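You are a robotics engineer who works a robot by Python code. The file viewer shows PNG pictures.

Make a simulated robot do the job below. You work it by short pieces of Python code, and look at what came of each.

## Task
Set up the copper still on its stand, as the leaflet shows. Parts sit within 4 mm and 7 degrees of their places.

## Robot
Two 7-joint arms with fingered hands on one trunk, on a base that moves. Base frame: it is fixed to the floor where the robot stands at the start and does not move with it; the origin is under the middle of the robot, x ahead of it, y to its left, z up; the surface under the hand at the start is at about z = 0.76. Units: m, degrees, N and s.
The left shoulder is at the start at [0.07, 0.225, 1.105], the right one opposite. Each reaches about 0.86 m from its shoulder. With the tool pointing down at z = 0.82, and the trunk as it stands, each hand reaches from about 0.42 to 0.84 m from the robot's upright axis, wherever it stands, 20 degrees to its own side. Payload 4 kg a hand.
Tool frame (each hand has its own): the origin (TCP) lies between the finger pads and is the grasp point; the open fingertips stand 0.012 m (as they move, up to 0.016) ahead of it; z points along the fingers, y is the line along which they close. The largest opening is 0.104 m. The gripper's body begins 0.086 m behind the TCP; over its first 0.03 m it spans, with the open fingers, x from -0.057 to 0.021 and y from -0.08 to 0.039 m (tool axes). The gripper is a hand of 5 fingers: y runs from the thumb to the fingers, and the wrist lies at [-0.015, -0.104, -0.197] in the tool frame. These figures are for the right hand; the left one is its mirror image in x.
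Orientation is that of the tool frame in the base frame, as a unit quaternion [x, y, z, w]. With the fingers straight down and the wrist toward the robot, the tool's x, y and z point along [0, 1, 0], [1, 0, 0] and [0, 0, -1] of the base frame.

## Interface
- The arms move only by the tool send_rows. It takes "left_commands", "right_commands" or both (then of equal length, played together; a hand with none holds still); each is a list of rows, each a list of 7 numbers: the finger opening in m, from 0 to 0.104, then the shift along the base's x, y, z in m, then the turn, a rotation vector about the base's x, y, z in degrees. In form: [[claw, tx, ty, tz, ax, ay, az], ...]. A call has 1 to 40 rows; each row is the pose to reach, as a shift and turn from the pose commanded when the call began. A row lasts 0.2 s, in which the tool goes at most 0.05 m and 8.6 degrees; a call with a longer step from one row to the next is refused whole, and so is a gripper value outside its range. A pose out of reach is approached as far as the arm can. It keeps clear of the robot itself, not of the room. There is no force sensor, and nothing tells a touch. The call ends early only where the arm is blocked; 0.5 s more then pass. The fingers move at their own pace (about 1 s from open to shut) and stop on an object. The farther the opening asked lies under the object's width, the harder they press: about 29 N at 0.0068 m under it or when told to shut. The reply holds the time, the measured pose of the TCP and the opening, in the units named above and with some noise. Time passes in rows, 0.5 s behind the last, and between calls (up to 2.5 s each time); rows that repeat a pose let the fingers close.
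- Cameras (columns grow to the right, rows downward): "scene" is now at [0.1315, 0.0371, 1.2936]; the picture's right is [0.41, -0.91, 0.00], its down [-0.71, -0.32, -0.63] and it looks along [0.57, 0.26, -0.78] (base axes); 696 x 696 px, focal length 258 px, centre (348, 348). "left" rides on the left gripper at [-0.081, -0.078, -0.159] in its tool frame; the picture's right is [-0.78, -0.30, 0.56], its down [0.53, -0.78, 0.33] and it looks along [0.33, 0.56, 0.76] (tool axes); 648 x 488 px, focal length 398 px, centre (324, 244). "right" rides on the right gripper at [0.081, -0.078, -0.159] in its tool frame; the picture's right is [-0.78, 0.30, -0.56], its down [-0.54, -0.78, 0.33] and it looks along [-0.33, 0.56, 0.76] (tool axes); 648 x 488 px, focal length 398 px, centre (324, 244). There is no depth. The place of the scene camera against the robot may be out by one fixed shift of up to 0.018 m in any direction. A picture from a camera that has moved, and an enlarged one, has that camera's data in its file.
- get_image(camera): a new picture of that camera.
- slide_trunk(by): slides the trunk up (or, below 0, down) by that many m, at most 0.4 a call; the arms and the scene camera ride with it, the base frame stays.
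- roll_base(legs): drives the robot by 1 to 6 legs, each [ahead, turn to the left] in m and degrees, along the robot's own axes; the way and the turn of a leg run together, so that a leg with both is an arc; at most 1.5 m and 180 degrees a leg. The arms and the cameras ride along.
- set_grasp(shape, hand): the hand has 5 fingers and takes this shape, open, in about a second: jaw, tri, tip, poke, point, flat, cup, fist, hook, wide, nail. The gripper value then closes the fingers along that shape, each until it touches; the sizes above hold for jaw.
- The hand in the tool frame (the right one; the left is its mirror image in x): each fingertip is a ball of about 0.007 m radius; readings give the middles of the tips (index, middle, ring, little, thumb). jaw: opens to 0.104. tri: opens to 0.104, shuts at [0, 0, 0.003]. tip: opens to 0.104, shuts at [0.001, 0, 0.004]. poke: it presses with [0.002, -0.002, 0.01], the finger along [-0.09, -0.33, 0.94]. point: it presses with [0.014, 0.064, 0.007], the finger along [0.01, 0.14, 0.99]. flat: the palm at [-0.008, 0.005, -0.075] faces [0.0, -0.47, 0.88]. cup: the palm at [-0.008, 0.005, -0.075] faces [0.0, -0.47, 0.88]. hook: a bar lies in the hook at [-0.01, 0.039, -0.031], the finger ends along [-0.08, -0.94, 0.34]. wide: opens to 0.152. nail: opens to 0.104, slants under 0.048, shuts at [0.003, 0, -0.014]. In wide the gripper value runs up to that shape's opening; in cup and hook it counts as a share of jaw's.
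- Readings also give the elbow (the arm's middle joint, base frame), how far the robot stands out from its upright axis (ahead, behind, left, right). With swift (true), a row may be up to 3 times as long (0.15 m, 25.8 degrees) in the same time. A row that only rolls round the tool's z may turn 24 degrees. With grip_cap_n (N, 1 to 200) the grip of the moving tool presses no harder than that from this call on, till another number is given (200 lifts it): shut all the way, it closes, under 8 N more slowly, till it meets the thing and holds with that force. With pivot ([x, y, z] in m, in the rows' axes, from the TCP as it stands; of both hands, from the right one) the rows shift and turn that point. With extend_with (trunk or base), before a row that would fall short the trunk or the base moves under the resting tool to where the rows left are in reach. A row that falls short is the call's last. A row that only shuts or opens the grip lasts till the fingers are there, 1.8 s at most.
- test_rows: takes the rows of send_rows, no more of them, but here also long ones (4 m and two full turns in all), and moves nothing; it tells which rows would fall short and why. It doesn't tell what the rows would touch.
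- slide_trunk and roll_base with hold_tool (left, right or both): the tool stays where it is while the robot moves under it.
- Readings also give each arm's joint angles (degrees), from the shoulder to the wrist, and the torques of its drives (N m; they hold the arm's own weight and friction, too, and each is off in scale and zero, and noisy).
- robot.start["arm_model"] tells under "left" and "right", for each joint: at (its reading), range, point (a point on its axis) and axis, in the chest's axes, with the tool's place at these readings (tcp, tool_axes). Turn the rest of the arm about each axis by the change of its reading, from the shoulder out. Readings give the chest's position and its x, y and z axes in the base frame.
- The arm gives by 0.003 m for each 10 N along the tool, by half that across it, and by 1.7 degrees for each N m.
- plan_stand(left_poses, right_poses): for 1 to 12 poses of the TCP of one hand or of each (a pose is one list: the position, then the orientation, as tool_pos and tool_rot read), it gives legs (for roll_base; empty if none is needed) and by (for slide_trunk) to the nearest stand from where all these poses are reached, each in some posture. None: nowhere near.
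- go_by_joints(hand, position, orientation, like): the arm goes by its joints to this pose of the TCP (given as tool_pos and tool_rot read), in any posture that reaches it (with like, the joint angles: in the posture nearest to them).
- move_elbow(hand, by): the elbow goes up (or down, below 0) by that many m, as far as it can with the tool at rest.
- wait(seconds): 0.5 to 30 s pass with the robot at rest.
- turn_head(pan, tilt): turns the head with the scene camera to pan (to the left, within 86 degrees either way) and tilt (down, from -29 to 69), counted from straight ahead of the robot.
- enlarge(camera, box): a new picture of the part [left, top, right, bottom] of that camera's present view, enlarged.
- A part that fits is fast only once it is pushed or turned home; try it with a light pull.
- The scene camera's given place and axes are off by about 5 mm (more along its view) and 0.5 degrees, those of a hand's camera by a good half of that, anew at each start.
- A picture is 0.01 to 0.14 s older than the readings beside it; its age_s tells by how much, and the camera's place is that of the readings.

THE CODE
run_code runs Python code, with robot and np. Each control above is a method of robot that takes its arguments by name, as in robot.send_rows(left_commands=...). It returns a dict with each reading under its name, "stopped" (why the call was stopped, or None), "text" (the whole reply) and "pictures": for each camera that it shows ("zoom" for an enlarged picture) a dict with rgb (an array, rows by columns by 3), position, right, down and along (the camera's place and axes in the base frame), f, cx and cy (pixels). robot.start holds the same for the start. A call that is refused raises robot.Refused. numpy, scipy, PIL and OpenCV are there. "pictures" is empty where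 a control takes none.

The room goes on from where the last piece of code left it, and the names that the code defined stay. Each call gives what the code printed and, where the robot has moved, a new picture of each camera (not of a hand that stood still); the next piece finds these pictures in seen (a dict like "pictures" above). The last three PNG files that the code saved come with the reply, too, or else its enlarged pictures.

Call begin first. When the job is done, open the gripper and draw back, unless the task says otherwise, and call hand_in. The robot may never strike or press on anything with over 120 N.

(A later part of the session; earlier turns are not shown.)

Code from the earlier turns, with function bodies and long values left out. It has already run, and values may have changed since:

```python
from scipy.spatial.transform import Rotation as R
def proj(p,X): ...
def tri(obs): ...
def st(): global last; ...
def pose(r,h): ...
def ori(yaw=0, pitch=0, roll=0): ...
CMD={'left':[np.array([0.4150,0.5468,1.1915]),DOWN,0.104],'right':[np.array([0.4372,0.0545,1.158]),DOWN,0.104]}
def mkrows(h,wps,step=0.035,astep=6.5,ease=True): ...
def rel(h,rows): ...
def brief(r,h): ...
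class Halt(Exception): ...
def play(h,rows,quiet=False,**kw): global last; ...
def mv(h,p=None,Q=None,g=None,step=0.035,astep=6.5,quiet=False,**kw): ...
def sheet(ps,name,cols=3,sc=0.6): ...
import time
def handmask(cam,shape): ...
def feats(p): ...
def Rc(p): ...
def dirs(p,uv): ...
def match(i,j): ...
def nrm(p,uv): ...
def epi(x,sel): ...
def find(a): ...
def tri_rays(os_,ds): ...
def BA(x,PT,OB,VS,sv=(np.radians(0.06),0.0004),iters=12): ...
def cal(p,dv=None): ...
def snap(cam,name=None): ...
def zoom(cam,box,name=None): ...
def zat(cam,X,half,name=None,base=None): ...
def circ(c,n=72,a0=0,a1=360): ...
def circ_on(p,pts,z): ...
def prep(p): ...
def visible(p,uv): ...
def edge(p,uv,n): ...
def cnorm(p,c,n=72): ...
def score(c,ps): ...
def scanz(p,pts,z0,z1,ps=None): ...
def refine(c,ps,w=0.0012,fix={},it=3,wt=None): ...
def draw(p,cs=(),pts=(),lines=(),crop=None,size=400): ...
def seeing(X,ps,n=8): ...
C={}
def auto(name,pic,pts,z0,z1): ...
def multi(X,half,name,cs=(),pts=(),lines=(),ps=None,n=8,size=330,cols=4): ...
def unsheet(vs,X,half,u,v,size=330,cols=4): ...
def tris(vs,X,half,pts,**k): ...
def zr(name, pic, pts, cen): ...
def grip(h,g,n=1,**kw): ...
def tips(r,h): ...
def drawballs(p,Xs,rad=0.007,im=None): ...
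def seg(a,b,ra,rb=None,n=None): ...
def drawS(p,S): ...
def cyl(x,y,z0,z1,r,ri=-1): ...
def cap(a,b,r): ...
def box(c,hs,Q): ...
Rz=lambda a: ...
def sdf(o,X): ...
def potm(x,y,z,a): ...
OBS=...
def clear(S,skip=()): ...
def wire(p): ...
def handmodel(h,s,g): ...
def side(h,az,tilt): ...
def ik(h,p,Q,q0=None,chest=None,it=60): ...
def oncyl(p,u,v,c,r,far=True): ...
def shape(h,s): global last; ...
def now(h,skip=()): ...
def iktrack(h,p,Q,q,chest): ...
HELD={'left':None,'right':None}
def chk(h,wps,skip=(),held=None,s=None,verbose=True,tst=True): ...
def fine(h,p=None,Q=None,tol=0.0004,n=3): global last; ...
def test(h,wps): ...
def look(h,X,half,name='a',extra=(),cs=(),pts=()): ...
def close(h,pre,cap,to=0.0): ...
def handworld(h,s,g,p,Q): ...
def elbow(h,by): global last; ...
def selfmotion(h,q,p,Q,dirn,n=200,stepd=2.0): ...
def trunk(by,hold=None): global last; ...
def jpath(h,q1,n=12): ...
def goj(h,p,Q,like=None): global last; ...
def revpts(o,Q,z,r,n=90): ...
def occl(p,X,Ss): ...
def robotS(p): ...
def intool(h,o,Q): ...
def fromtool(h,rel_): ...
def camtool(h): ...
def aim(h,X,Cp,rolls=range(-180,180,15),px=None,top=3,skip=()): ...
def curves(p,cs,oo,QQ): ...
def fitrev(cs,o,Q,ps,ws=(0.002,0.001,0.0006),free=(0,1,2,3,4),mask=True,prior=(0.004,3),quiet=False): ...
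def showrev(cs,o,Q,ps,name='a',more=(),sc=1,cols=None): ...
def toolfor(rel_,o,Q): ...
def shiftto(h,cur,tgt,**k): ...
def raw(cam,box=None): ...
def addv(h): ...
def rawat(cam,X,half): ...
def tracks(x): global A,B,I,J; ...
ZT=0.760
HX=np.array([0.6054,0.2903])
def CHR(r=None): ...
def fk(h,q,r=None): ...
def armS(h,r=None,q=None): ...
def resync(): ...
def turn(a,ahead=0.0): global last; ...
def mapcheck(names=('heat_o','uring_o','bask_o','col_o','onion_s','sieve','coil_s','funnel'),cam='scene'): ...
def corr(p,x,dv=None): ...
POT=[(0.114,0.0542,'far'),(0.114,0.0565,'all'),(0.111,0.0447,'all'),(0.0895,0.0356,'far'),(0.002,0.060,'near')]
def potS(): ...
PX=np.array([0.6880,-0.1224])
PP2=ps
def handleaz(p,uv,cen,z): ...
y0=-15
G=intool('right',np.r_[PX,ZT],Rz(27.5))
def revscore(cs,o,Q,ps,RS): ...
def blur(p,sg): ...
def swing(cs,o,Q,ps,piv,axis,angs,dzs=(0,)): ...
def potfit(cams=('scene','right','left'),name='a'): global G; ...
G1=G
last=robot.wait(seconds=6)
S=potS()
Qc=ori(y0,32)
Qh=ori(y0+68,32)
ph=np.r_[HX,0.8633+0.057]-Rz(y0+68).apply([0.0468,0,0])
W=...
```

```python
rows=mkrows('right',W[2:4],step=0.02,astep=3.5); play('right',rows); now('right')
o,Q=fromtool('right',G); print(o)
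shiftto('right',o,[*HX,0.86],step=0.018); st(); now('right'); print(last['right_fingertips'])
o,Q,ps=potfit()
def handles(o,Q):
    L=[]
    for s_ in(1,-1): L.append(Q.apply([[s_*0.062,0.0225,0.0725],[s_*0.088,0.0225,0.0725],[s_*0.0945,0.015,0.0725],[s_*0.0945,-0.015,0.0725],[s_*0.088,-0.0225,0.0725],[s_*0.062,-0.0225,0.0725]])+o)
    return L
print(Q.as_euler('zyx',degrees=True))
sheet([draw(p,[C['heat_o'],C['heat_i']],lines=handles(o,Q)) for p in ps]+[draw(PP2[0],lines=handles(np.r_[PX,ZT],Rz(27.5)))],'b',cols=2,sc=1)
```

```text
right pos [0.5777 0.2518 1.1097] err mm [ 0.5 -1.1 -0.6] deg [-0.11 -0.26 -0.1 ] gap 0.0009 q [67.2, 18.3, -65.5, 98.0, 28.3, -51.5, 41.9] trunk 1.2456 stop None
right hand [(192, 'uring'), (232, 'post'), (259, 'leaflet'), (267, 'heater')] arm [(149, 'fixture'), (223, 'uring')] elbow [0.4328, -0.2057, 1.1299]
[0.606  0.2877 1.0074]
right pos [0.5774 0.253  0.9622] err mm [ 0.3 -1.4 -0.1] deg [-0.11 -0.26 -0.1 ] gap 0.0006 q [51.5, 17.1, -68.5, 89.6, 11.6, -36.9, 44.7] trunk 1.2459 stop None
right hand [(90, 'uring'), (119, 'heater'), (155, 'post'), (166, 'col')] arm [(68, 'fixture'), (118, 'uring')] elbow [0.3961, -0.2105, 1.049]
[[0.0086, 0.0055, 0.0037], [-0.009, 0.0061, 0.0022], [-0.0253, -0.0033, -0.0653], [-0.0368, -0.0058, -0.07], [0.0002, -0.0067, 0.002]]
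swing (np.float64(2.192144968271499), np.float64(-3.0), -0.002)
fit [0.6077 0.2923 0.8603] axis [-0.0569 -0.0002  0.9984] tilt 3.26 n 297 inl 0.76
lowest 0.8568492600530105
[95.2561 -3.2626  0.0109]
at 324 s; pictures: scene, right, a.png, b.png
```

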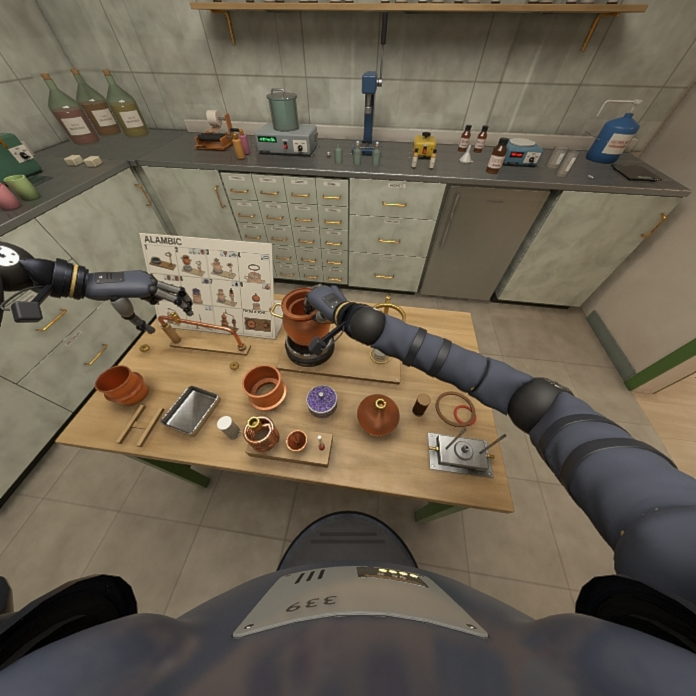

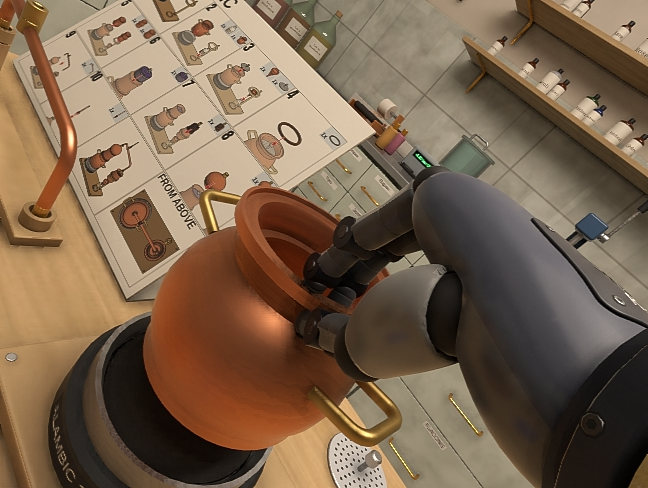

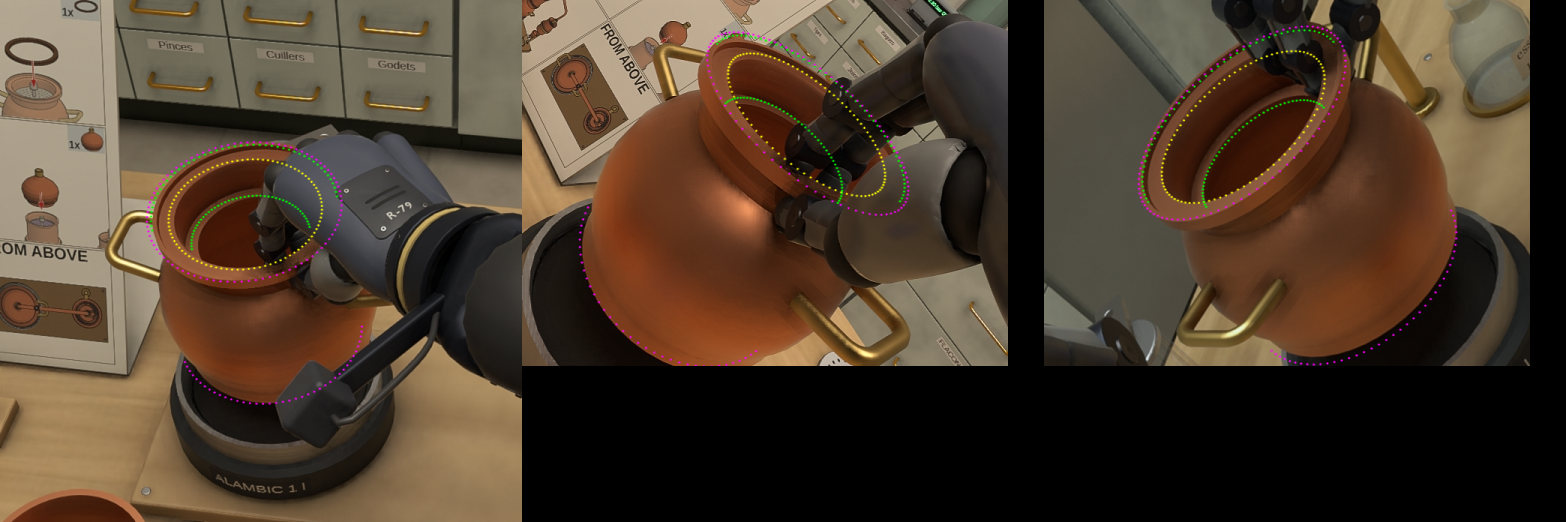

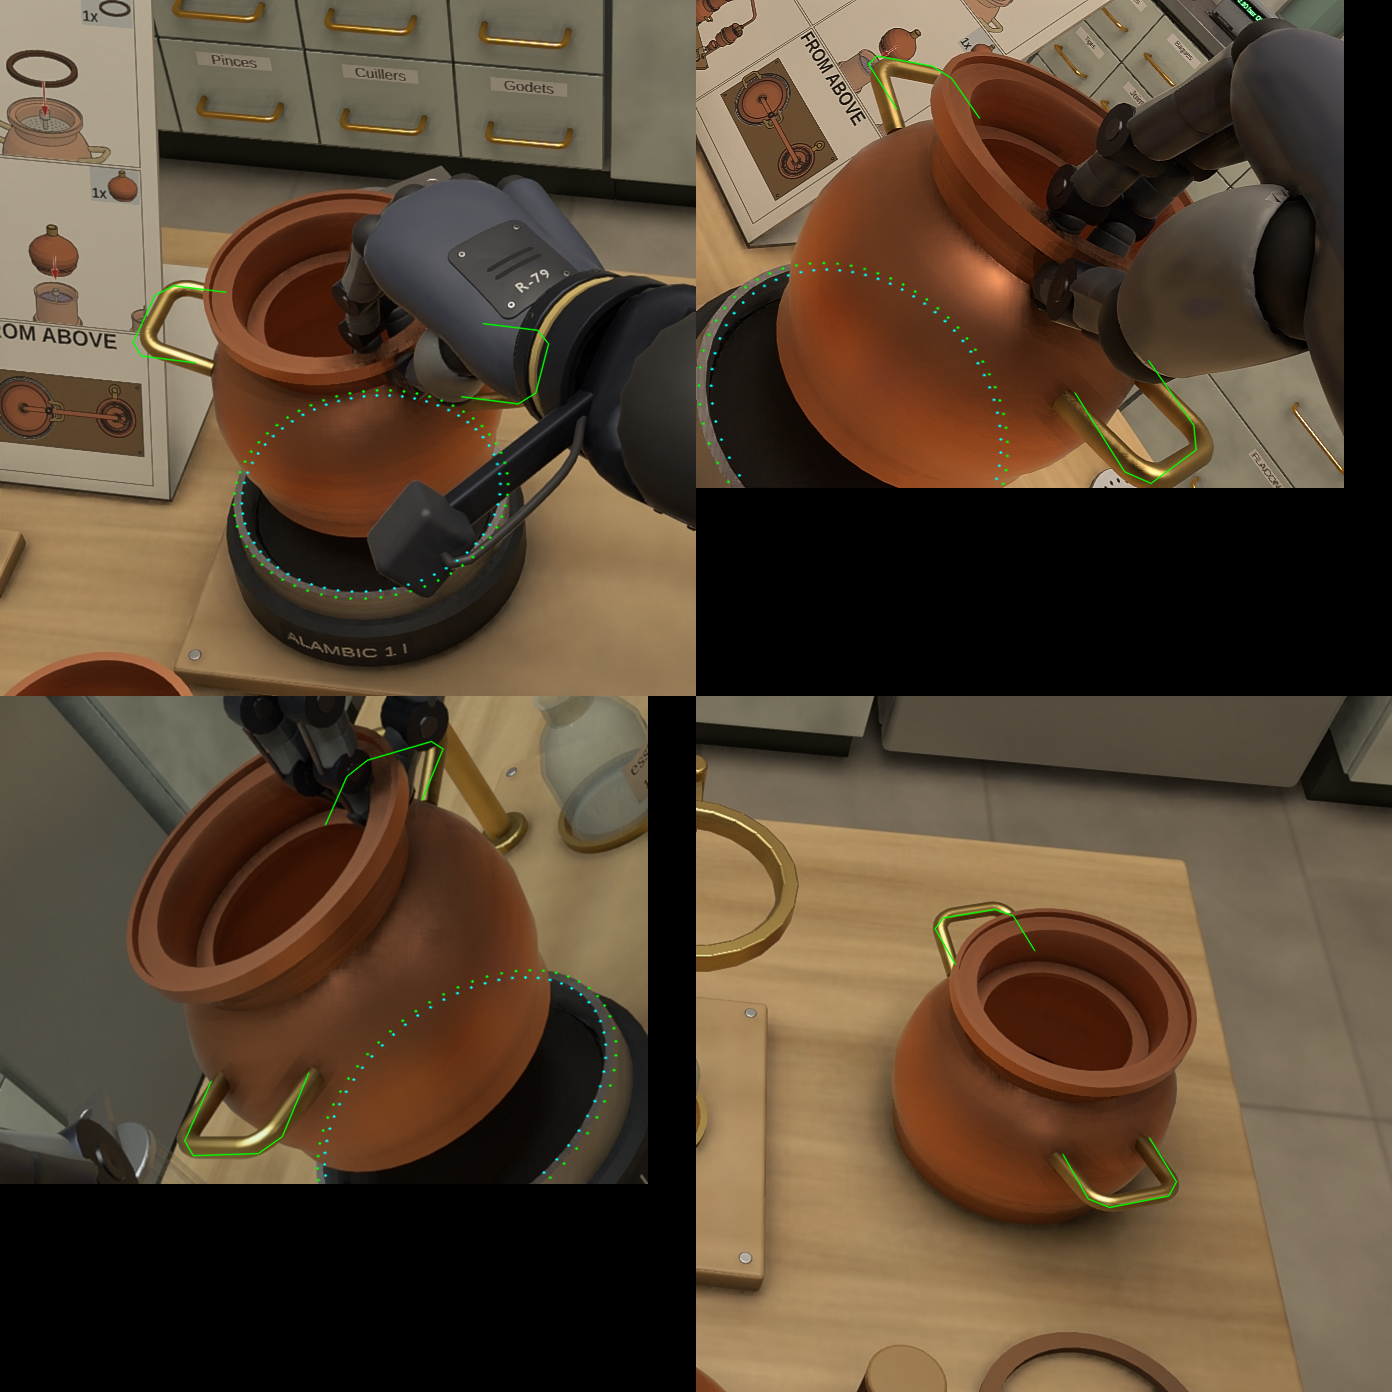

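```python
_rs=robotS
def robotS(p):
    if 'RS' not in p: p['RS']=_rs(p)
    return p['RS']
def revscore2(cs,o,Q,ps):
    s=[]
    for p in ps:
        prep(p); e=[]
        for Xo,ok,closed in curves(p,cs,o,Q):
            X=Q.apply(Xo)+o; uv=proj(p,X); t=np.roll(uv,-1,0)-np.roll(uv,1,0) if closed else np.gradient(uv,axis=0); t/=np.linalg.norm(t,axis=1,keepdims=True); n=np.c_[t[:,1],-t[:,0]]
            ok=ok&visible(p,uv)&occl(p,X,robotS(p))
            if ok.sum():
                ss=np.linspace(-1,1,5)*max(1,0.0004*p['f']/((o-p['position'])@p['along']))
                e.append(np.sqrt(edge(p,uv[ok,None]+ss[None,:,None]*n[ok,None],np.repeat(n[ok,None],5,1)).max(1)))
        if e: s.append(np.concatenate(e))
    return np.concatenate(s).mean()
def mfit(cs,o,Q,ps,n=14,sp=0.002,sa=1.5,free=(0,1,2,3,4),cen=0.0,ws=(0.002,0.001,0.0006),seed=0):
    rng=np.random.default_rng(seed); out=[]; mk=np.array([k in free for k in range(5)])
    for i in range(n):
        v=rng.normal(size=5)*[sp,sp,sp*0.7,np.radians(sa),np.radians(sa)]*mk*(i>0); D=R.from_rotvec([v[3],v[4],0]); c=o+Q.apply([0,0,cen])
        try: oo,QQ=fitrev(cs,D.apply(o-c)+c+v[:3],D*Q,ps,ws=ws,free=free,quiet=True,prior=(0.01,8))
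        except Exception as ex: continue
        out.append((revscore2(cs,oo,QQ,ps),oo,QQ))
    out.sort(key=lambda t:-t[0])
    for s_,oo,QQ in out[:3]: print(round(s_,3),oo,'axis',QQ.apply([0,0,1])[:2])
    return out[0][1:]
t0=time.time(); o,Q=mfit(POT,o+[0,-0.002,0],Q,ps,cen=0.06); print(time.time()-t0); G=intool('right',o,Q)
showrev(POT,o,Q,ps,'a',more=[C['heat_o']]); sheet([draw(p,lines=handles(o,Q)) for p in ps],'b',sc=0.75)
```

```text
4.547 [0.6096 0.2859 0.8597] axis [-0.0546  0.0387]
4.433 [0.609  0.2863 0.8594] axis [-0.0497  0.035 ]
3.96 [0.6079 0.2862 0.8607] axis [-0.0521  0.0265]
3.8015265464782715
at 324 s; pictures: a.png, b.png
```

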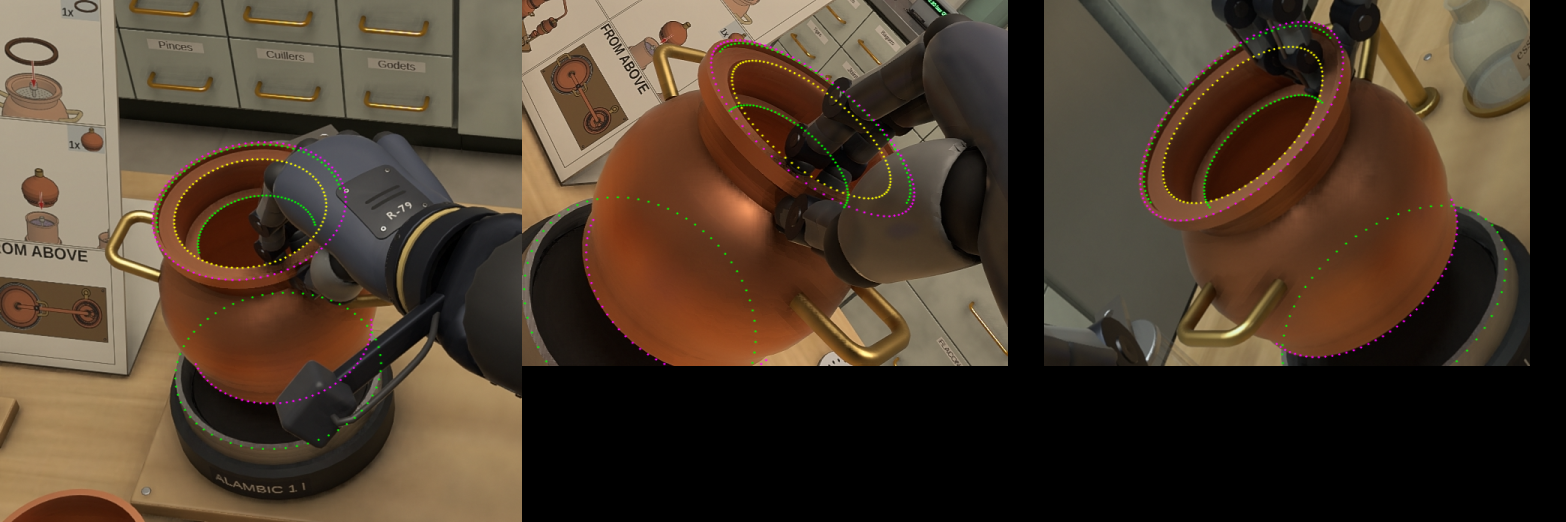

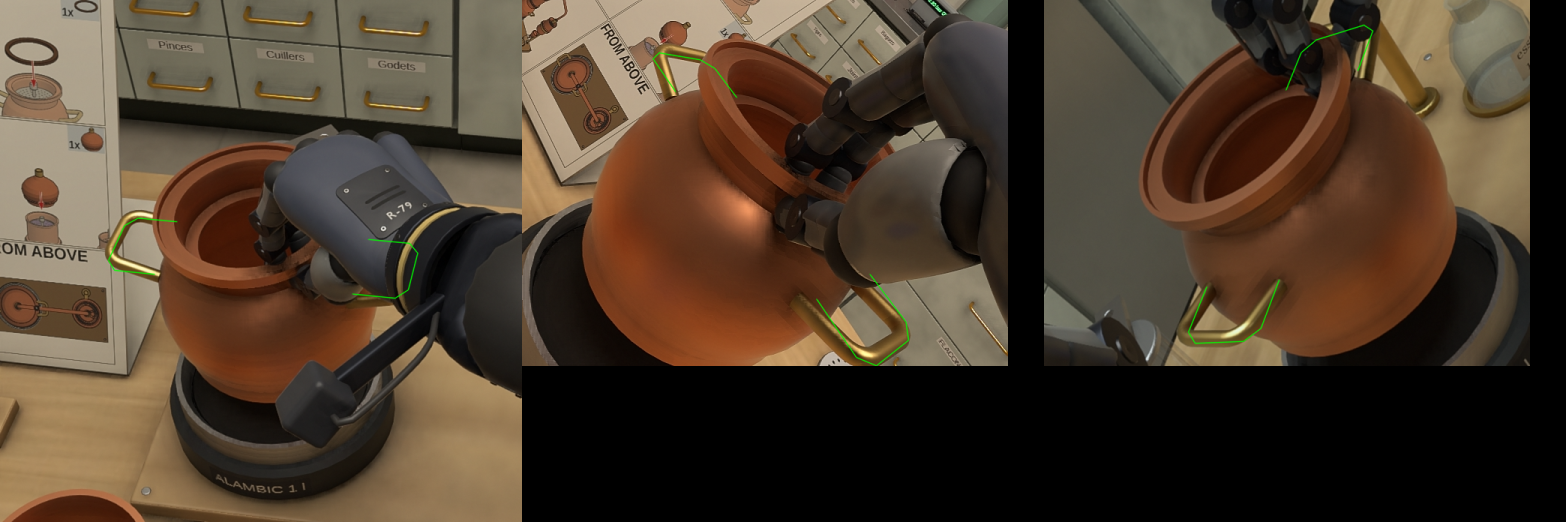

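```python
G=(G[0],G[1]*Rz(-1.2))
def place(h,rel_,o,Q,**k):
    p,T=toolfor(rel_,o,Q); return mv(h,p,T,**k)
def heldfit(h,cs,cams,zc,half,name='a',more=(),**k):
    global G
    o,Q=fromtool(h,G); ps=[zat(c,o+Q.apply([0,0,zc]),half) for c in cams]
    o,Q=mfit(cs,o,Q,ps,cen=zc,**k); showrev(cs,o,Q,ps,name,more=more); G=intool(h,o,Q); return o,Q,ps
place('right',G,[*HX,0.836],Rz(97.35),step=0.008,astep=1.5); st(); now('right')
o,Q,ps=heldfit('right',POT,('scene','right','left'),0.05,0.12,more=[C['heat_i']]); sheet([draw(p,lines=handles(o,Q)) for p in ps],'b',sc=0.75); print(Q.as_euler('zyx',degrees=True),HX)
```

```text
right pos [0.5804 0.2506 0.9379] err mm [-0.2 -1.8 -0.5] deg [ 0.03 -0.03 -0.14] gap 0.0006 q [51.7, 18.3, -70.6, 85.0, 17.6, -28.3, 42.9] trunk 1.2459 stop None
right hand [(61, 'uring'), (96, 'heater'), (140, 'post'), (149, 'board')] arm [(69, 'fixture'), (86, 'uring')] elbow [0.3935, -0.2163, 1.0515]
4.372 [0.6061 0.2882 0.8349] axis [-0.0125  0.0155]
4.368 [0.606 0.288 0.835] axis [-0.0118  0.0182]
4.316 [0.6073 0.2878 0.8344] axis [-0.015   0.0145]
[97.2059 -0.7179 -0.8866] [0.6054 0.2903]
at 327 s; pictures: scene, right, a.png, b.png
```

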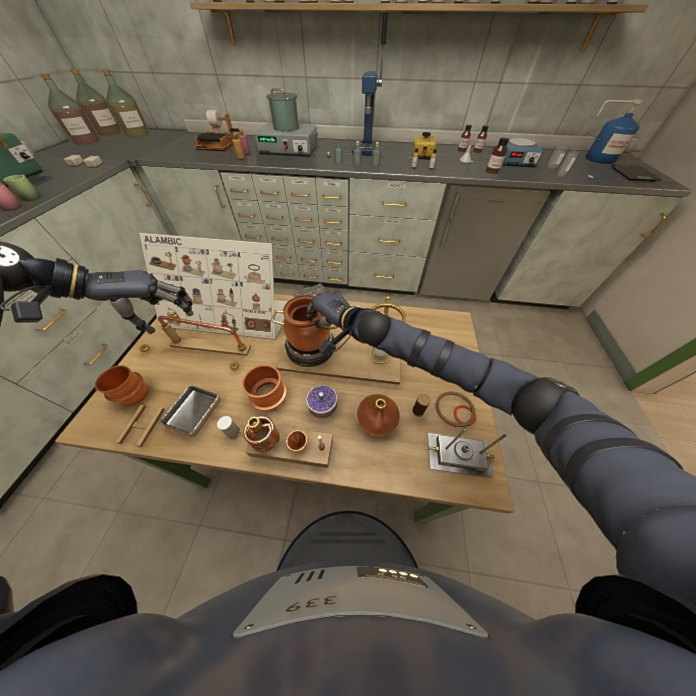

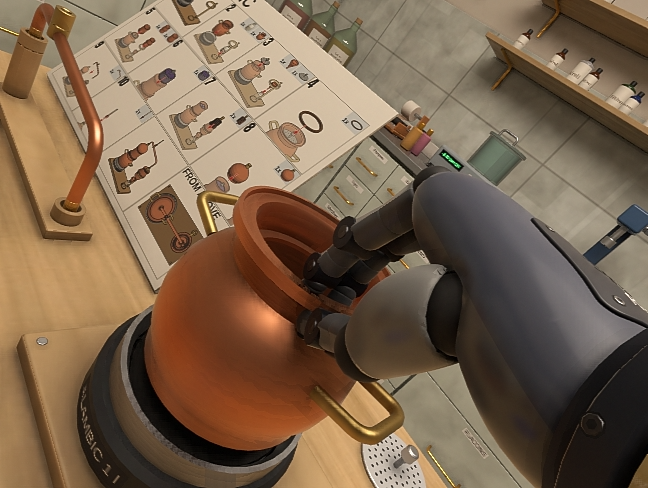

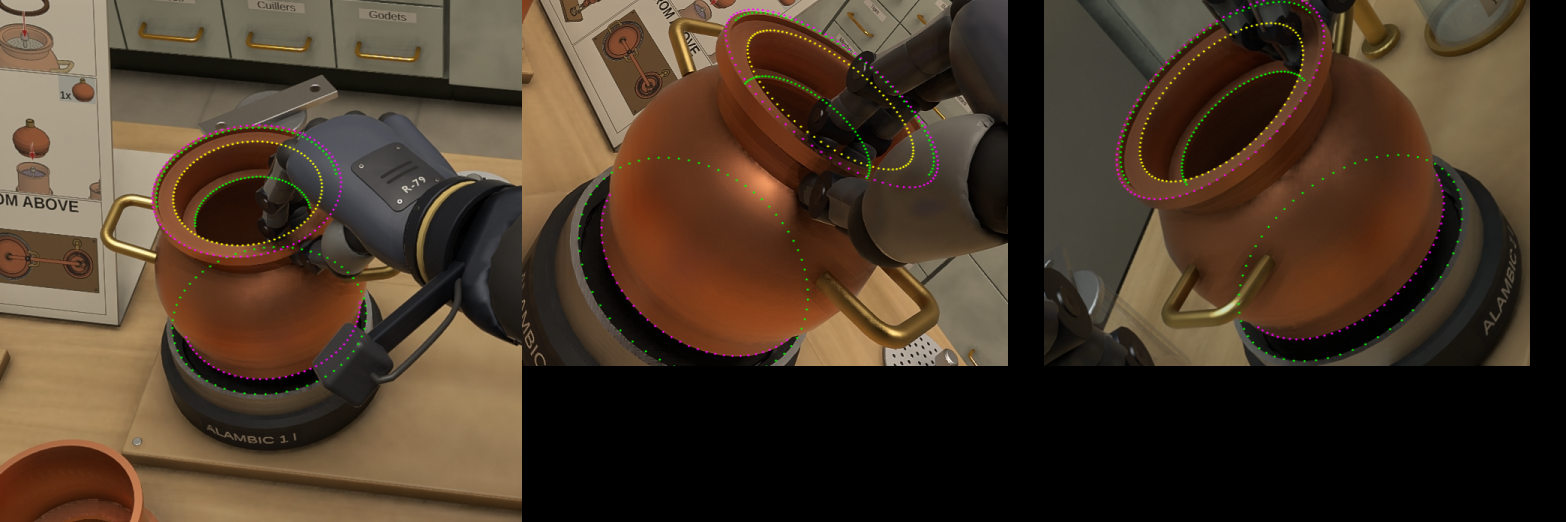

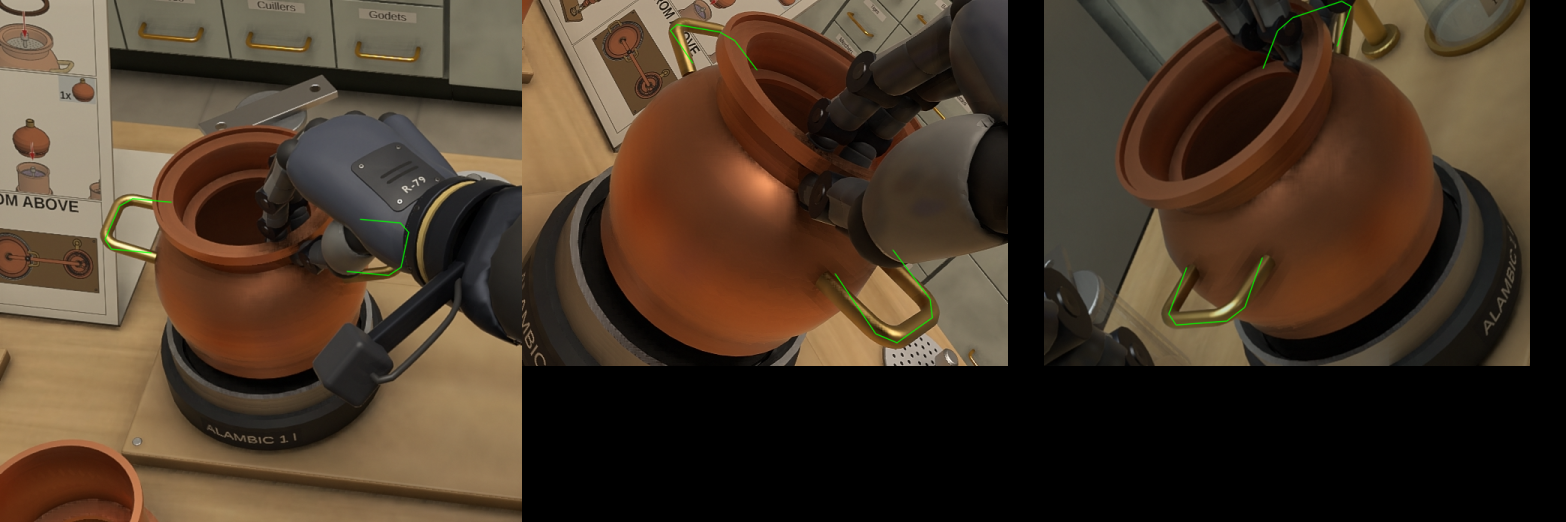

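```python
p0=CMD['right'][0]+[-0.0007,0.0022,0]
mv('right',p0+[0,0,-0.004],step=0.002); mv('right',p0+[0,0,-0.013],step=0.003); st(); print(fromtool('right',G)[0])
mv('right',p0+[0,0,-0.0195],step=0.002); st(); brief(last,'right'); print(fromtool('right',G)[0],last['right_joint torques'])
o,Q,ps=heldfit('right',POT[:4],('scene','right','left'),0.07,0.12,more=[C['heat_o']],n=10)
```

```text
right pos [0.5815 0.2533 0.9336] err mm [ 1.6 -1.3 -0.8] deg [ 0.03 -0.03 -0.14] gap 0.0007 q [51.4, 17.8, -70.6, 84.3, 17.2, -27.9, 42.8] trunk 1.2459 stop None
right pos [0.5801 0.2539 0.9246] err mm [ 0.2 -0.7 -0.8] deg [ 0.03 -0.03 -0.14] gap 0.0008 q [50.4, 17.4, -70.4, 83.4, 16.2, -27.0, 42.8] trunk 1.2459 stop None
[0.6059 0.2913 0.8215]
right pos [0.5798 0.253  0.9184] err mm [-0.1 -1.6 -0.5] deg [ 0.03 -0.03 -0.14] gap 0.0008 q [49.6, 17.3, -70.2, 82.8, 15.6, -26.2, 42.7] trunk 1.2459 stop None
right pos [0.5795 0.2531 0.9186] err mm [-0.4 -1.5 -0.3] deg [ 0.03 -0.03 -0.14] gap 0.0008 q [49.6, 17.3, -70.2, 82.8, 15.5, -26.3, 42.7] trunk 1.2459 stop None
[0.6054 0.2906 0.8155] [19.81, -3.82, 8.43, 5.07, -0.48, 1.78, 0.15]
4.997 [0.6048 0.2903 0.816 ] axis [-0.0128  0.014 ]
4.969 [0.6047 0.2903 0.816 ] axis [-0.0136  0.0146]
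4.963 [0.6047 0.2903 0.816 ] axis [-0.0138  0.0146]
at 332 s; pictures: scene, right, a.png
```

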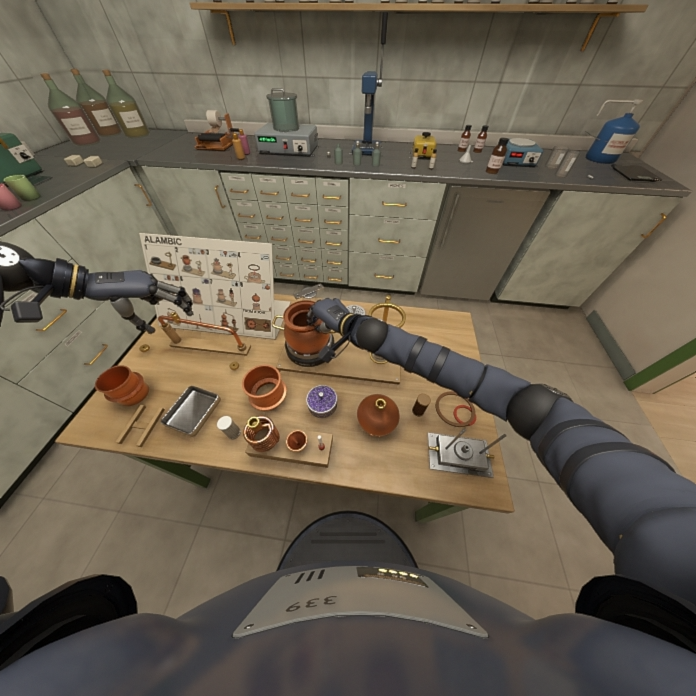

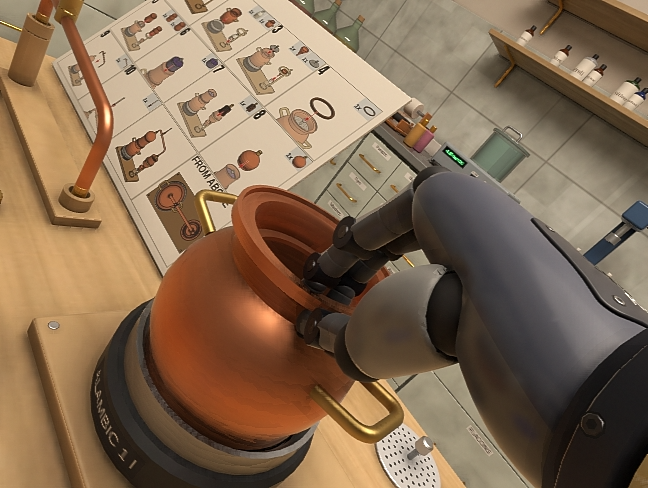

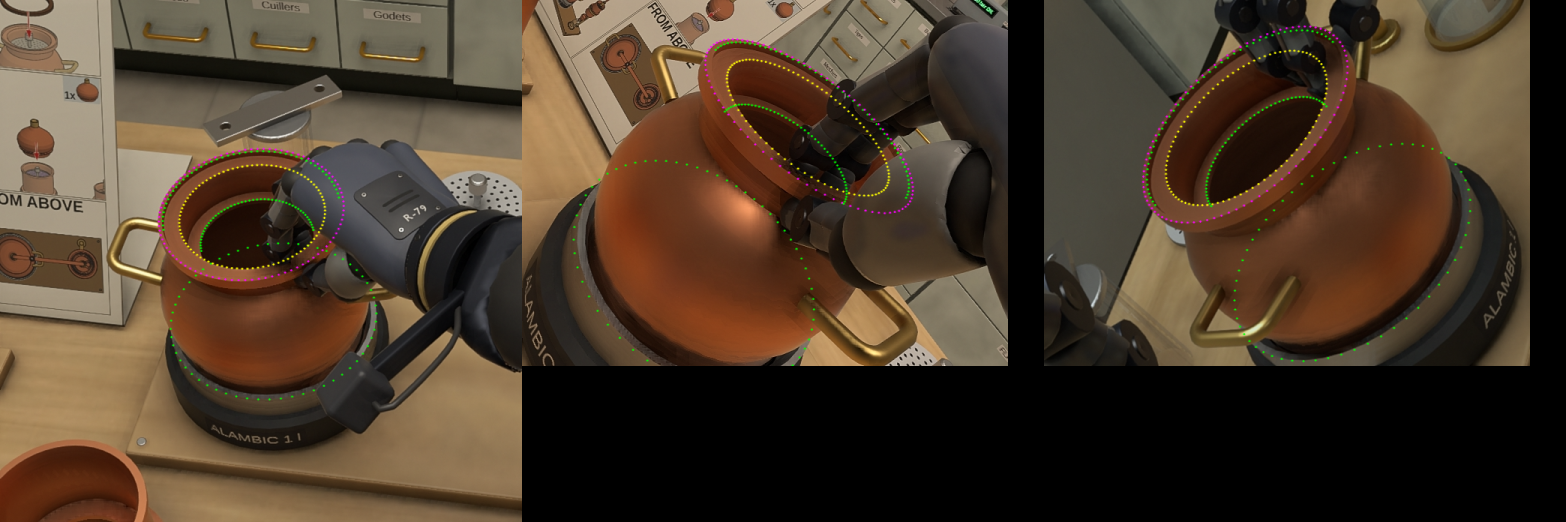

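```python
mv('right',CMD['right'][0]+[0,0,-0.0025],step=0.0015); st(); brief(last,'right'); print(fromtool('right',G)[0],last['right_joint torques'])
o,Q,ps=heldfit('right',POT[:4],('scene','right','left'),0.07,0.12,more=[C['heat_o']],n=8)
```

```text
right pos [0.5795 0.2523 0.9178] err mm [-0.4 -2.3  1.4] deg [ 0.1  -0.17 -0.16] gap 0.0008 q [49.5, 17.2, -70.2, 82.6, 15.4, -26.1, 42.7] trunk 1.2466 stop None
right pos [0.5794 0.2523 0.9178] err mm [-0.5 -2.3  1.4] deg [0.16 0.01 0.  ] gap 0.0008 q [49.5, 17.3, -70.2, 82.6, 15.5, -26.1, 42.7] trunk 1.2466 stop None
[0.6046 0.2898 0.8152] [17.39, -3.65, 6.93, 5.13, -0.26, 1.55, 0.18]
4.674 [0.6047 0.2919 0.8144] axis [-0.01    0.0034]
4.671 [0.6047 0.2919 0.8144] axis [-0.0099  0.0031]
4.574 [0.6046 0.2925 0.8145] axis [-0.0093 -0.0055]
at 334 s; pictures: scene, a.png
```

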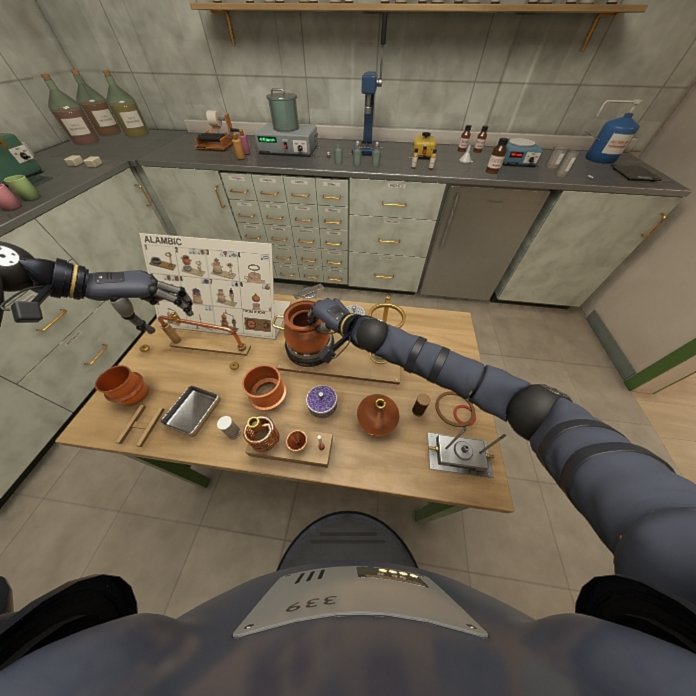

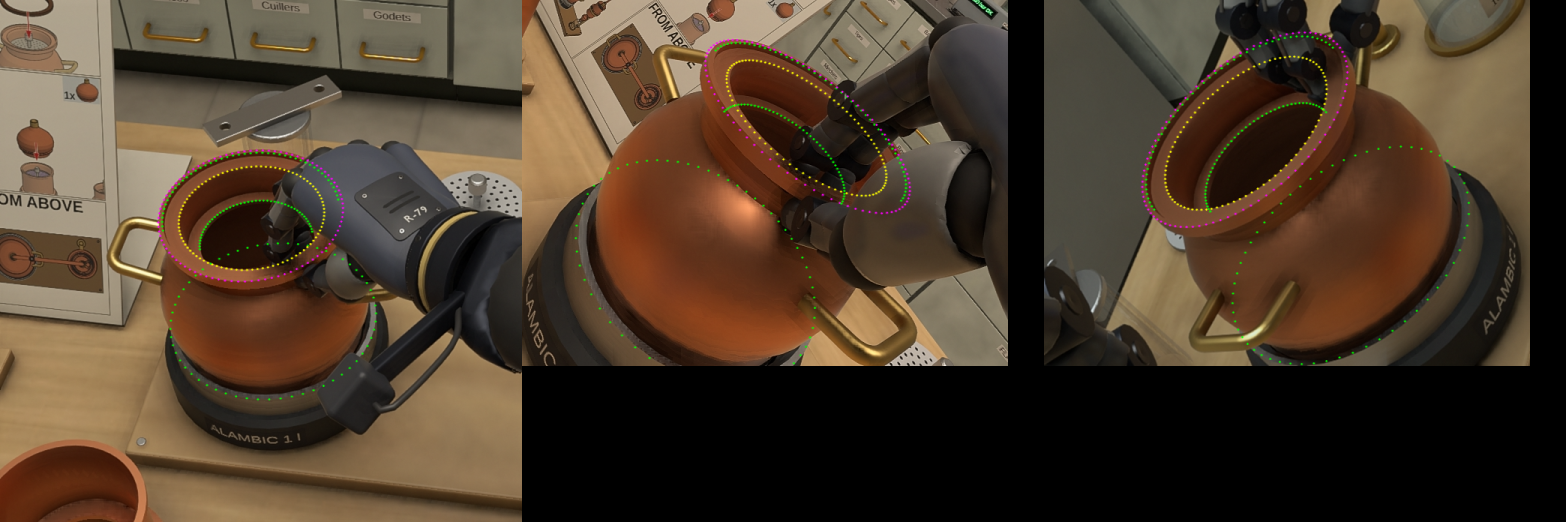

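```python
grip('right',0.008); grip('right',0.02); grip('right',0.042); HELD['right']=None
mv('right',CMD['right'][0]+[0,0,0.05],step=0.01); mv('right',[0.50,0.14,1.05],ori(40,5),step=0.025); st(); now('right')
ps=[zat(c,[*HX,0.89],0.12) for c in('scene','right','left')]
o,Q=mfit(POT[:4],np.r_[HX,0.815],Rz(97.35),ps,n=6,sp=0.001,free=(0,1,2)); showrev(POT,o,Q,ps,more=[C['heat_o']]); sheet([draw(p,lines=handles(o,Q)) for p in ps],'b',sc=0.75); POTO=o.copy()
OBS['pot']=potm(*o,97.35)
```

```text
right pos [0.5807 0.2528 0.9645] err mm [ 0.8 -1.8 -1.9] deg [ 0.02 -0.06 -0.03] gap 0.041 q [55.2, 19.1, -71.6, 87.6, 19.8, -31.1, 44.2] trunk 1.2448 stop None
right pos [0.5008 0.1381 1.0495] err mm [ 0.8 -1.9 -0.5] deg [-0.18  0.02 -0.11] gap 0.0411 q [68.3, 25.3, -67.4, 113.9, 42.1, -84.6, 53.0] trunk 1.2448 stop None
right hand [(118, 'uring'), (194, 'post'), (195, 'onion'), (224, 'bottle')] arm [(159, 'fixture'), (262, 'uring')] elbow [0.437, -0.243, 1.1396]
5.48 [0.6046 0.292  0.8139] axis [0. 0.]
5.41 [0.6047 0.292  0.8139] axis [0. 0.]
5.372 [0.6047 0.292  0.8138] axis [0. 0.]
at 342 s; pictures: scene, right, a.png, b.png
```

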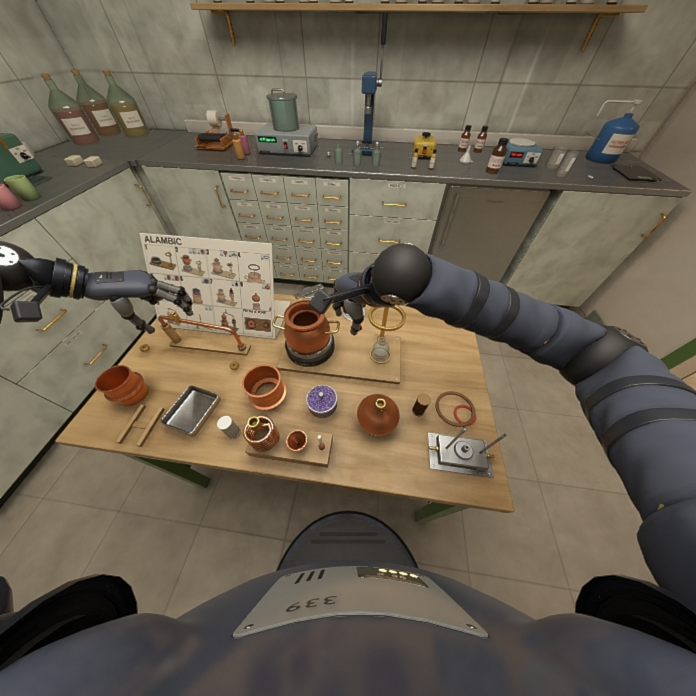

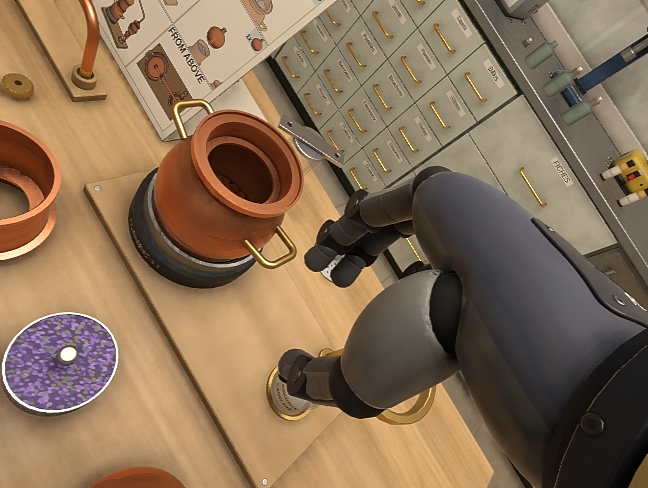

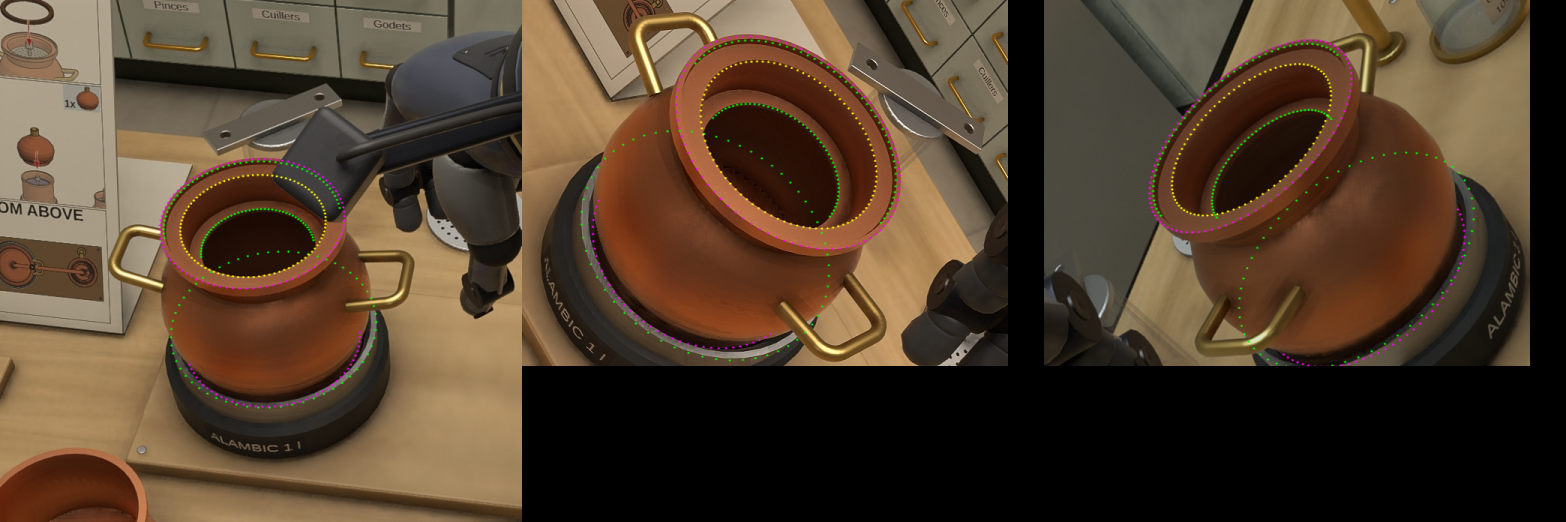

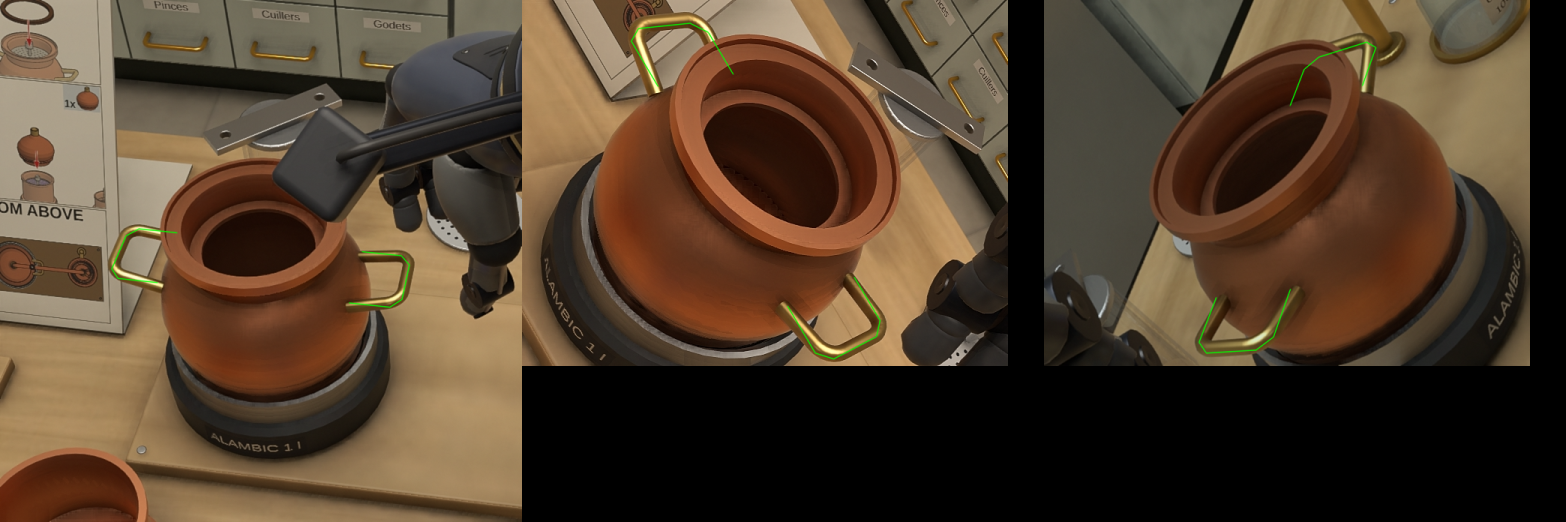

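```python
BEL=POT[:4]+[(0.04,0.0705,'none')]
dn=Rz(-57).apply([1,0,0]); Qn=ori(-57,25)
shape('left','tip'); grip('left',0.0); print(last['left_fingertips'])
tipo=np.array(last['left_fingertips'][0])
def tcpfor(tipw): return np.array(tipw)-Qn.apply(tipo)
c0=np.r_[POTO[:2],0.858]
chk('left',[(tcpfor(c0-dn*0.11+[0,0,0.10]),Qn,None),(tcpfor(c0-dn*0.10),None,None),(tcpfor(c0-dn*0.083),None,None)])
print(Qn.apply(np.array(last['left_fingertips'])[[0,4]]-tipo))
```

```text
[[-0.0012, 0.0054, 0.0039], [0.0084, -0.0039, -0.0471], [0.0254, -0.0066, -0.0549], [0.0359, -0.0079, -0.0619], [-0.0006, -0.0083, 0.004]]
[0.542 0.39  0.959] hand [(55, 'pot'), (124, 'col'), (129, 'heater')] arm [(183, 'pipe')] held [] ik 0.0 [ 48  40 -36  63 111 -71 -74]
[0.548 0.382 0.859] hand [(4, 'pot'), (36, 'heater'), (67, 'col')] arm [(109, 'pipe')] held [] ik 0.0 [ 45  33 -37  48 111 -69 -89]
[0.557 0.368 0.859] hand [(-4, 'pot'), (26, 'heater'), (69, 'col')] arm [(107, 'pipe')] held [] ik 0.0 [ 45  31 -37  48 110 -68 -88]
every row is in reach
[[ 0.      0.      0.    ]
 [-0.0062  0.0107 -0.0059]]
at 347 s; pictures: scene, left
```

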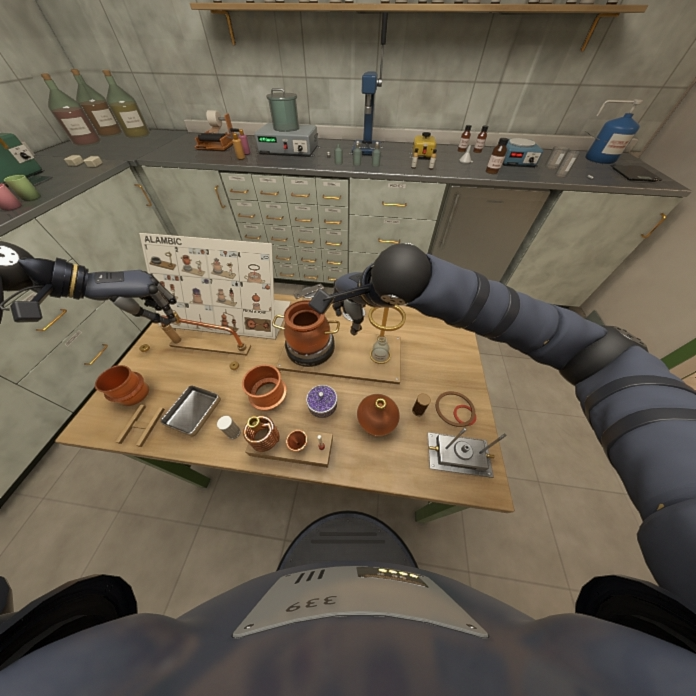

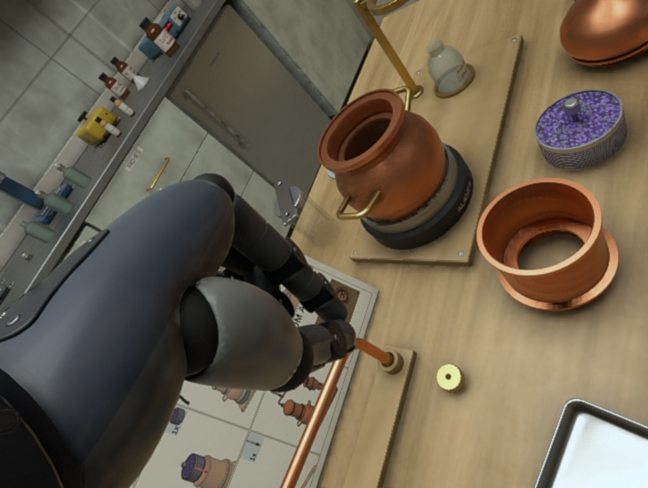

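```python
for az in(-57,-50,-45):
  for pt in(35,45,55):
    dn=Rz(az).apply([1,0,0]); Qn=ori(az,pt); p=tcpfor(c0-dn*0.0765); S=handworld('left','tip',0.0011,p,Qn); far=np.linalg.norm(S[:,:3]-p,axis=1)>0.022
    q,e,el,mg=ik('left',p,Qn); print(az,pt,clear(S[far])[:4],round(e,4),clear(armS('left',q=q))[:1])
```

```text
-57 35 [(-7, 'pot'), (40, 'heater'), (58, 'pipe'), (65, 'col')] 0.0 [(80, 'pipe')]
-57 45 [(-3, 'pot'), (37, 'heater'), (39, 'pipe'), (61, 'col')] 0.0001 [(56, 'pipe')]
-57 55 [(-2, 'pot'), (22, 'pipe'), (33, 'heater'), (56, 'col')] 0.0135 [(53, 'pipe')]
-50 35 [(-7, 'pot'), (40, 'heater'), (50, 'col'), (73, 'board')] 0.0 [(101, 'white')]
-50 45 [(-3, 'pot'), (37, 'heater'), (46, 'col'), (58, 'pipe')] 0.0 [(79, 'white')]
-50 55 [(0, 'pot'), (33, 'heater'), (41, 'col'), (45, 'pipe')] 0.0001 [(59, 'tray')]
-45 35 [(-7, 'pot'), (40, 'heater'), (41, 'col'), (72, 'board')] 0.0 [(93, 'white')]
-45 45 [(-3, 'pot'), (35, 'col'), (37, 'heater'), (67, 'board')] 0.0 [(66, 'white')]
-45 55 [(0, 'pot'), (29, 'col'), (33, 'heater'), (40, 'white')] 0.0 [(43, 'white')]
at 347 s; pictures: none, as the robot has not moved
```

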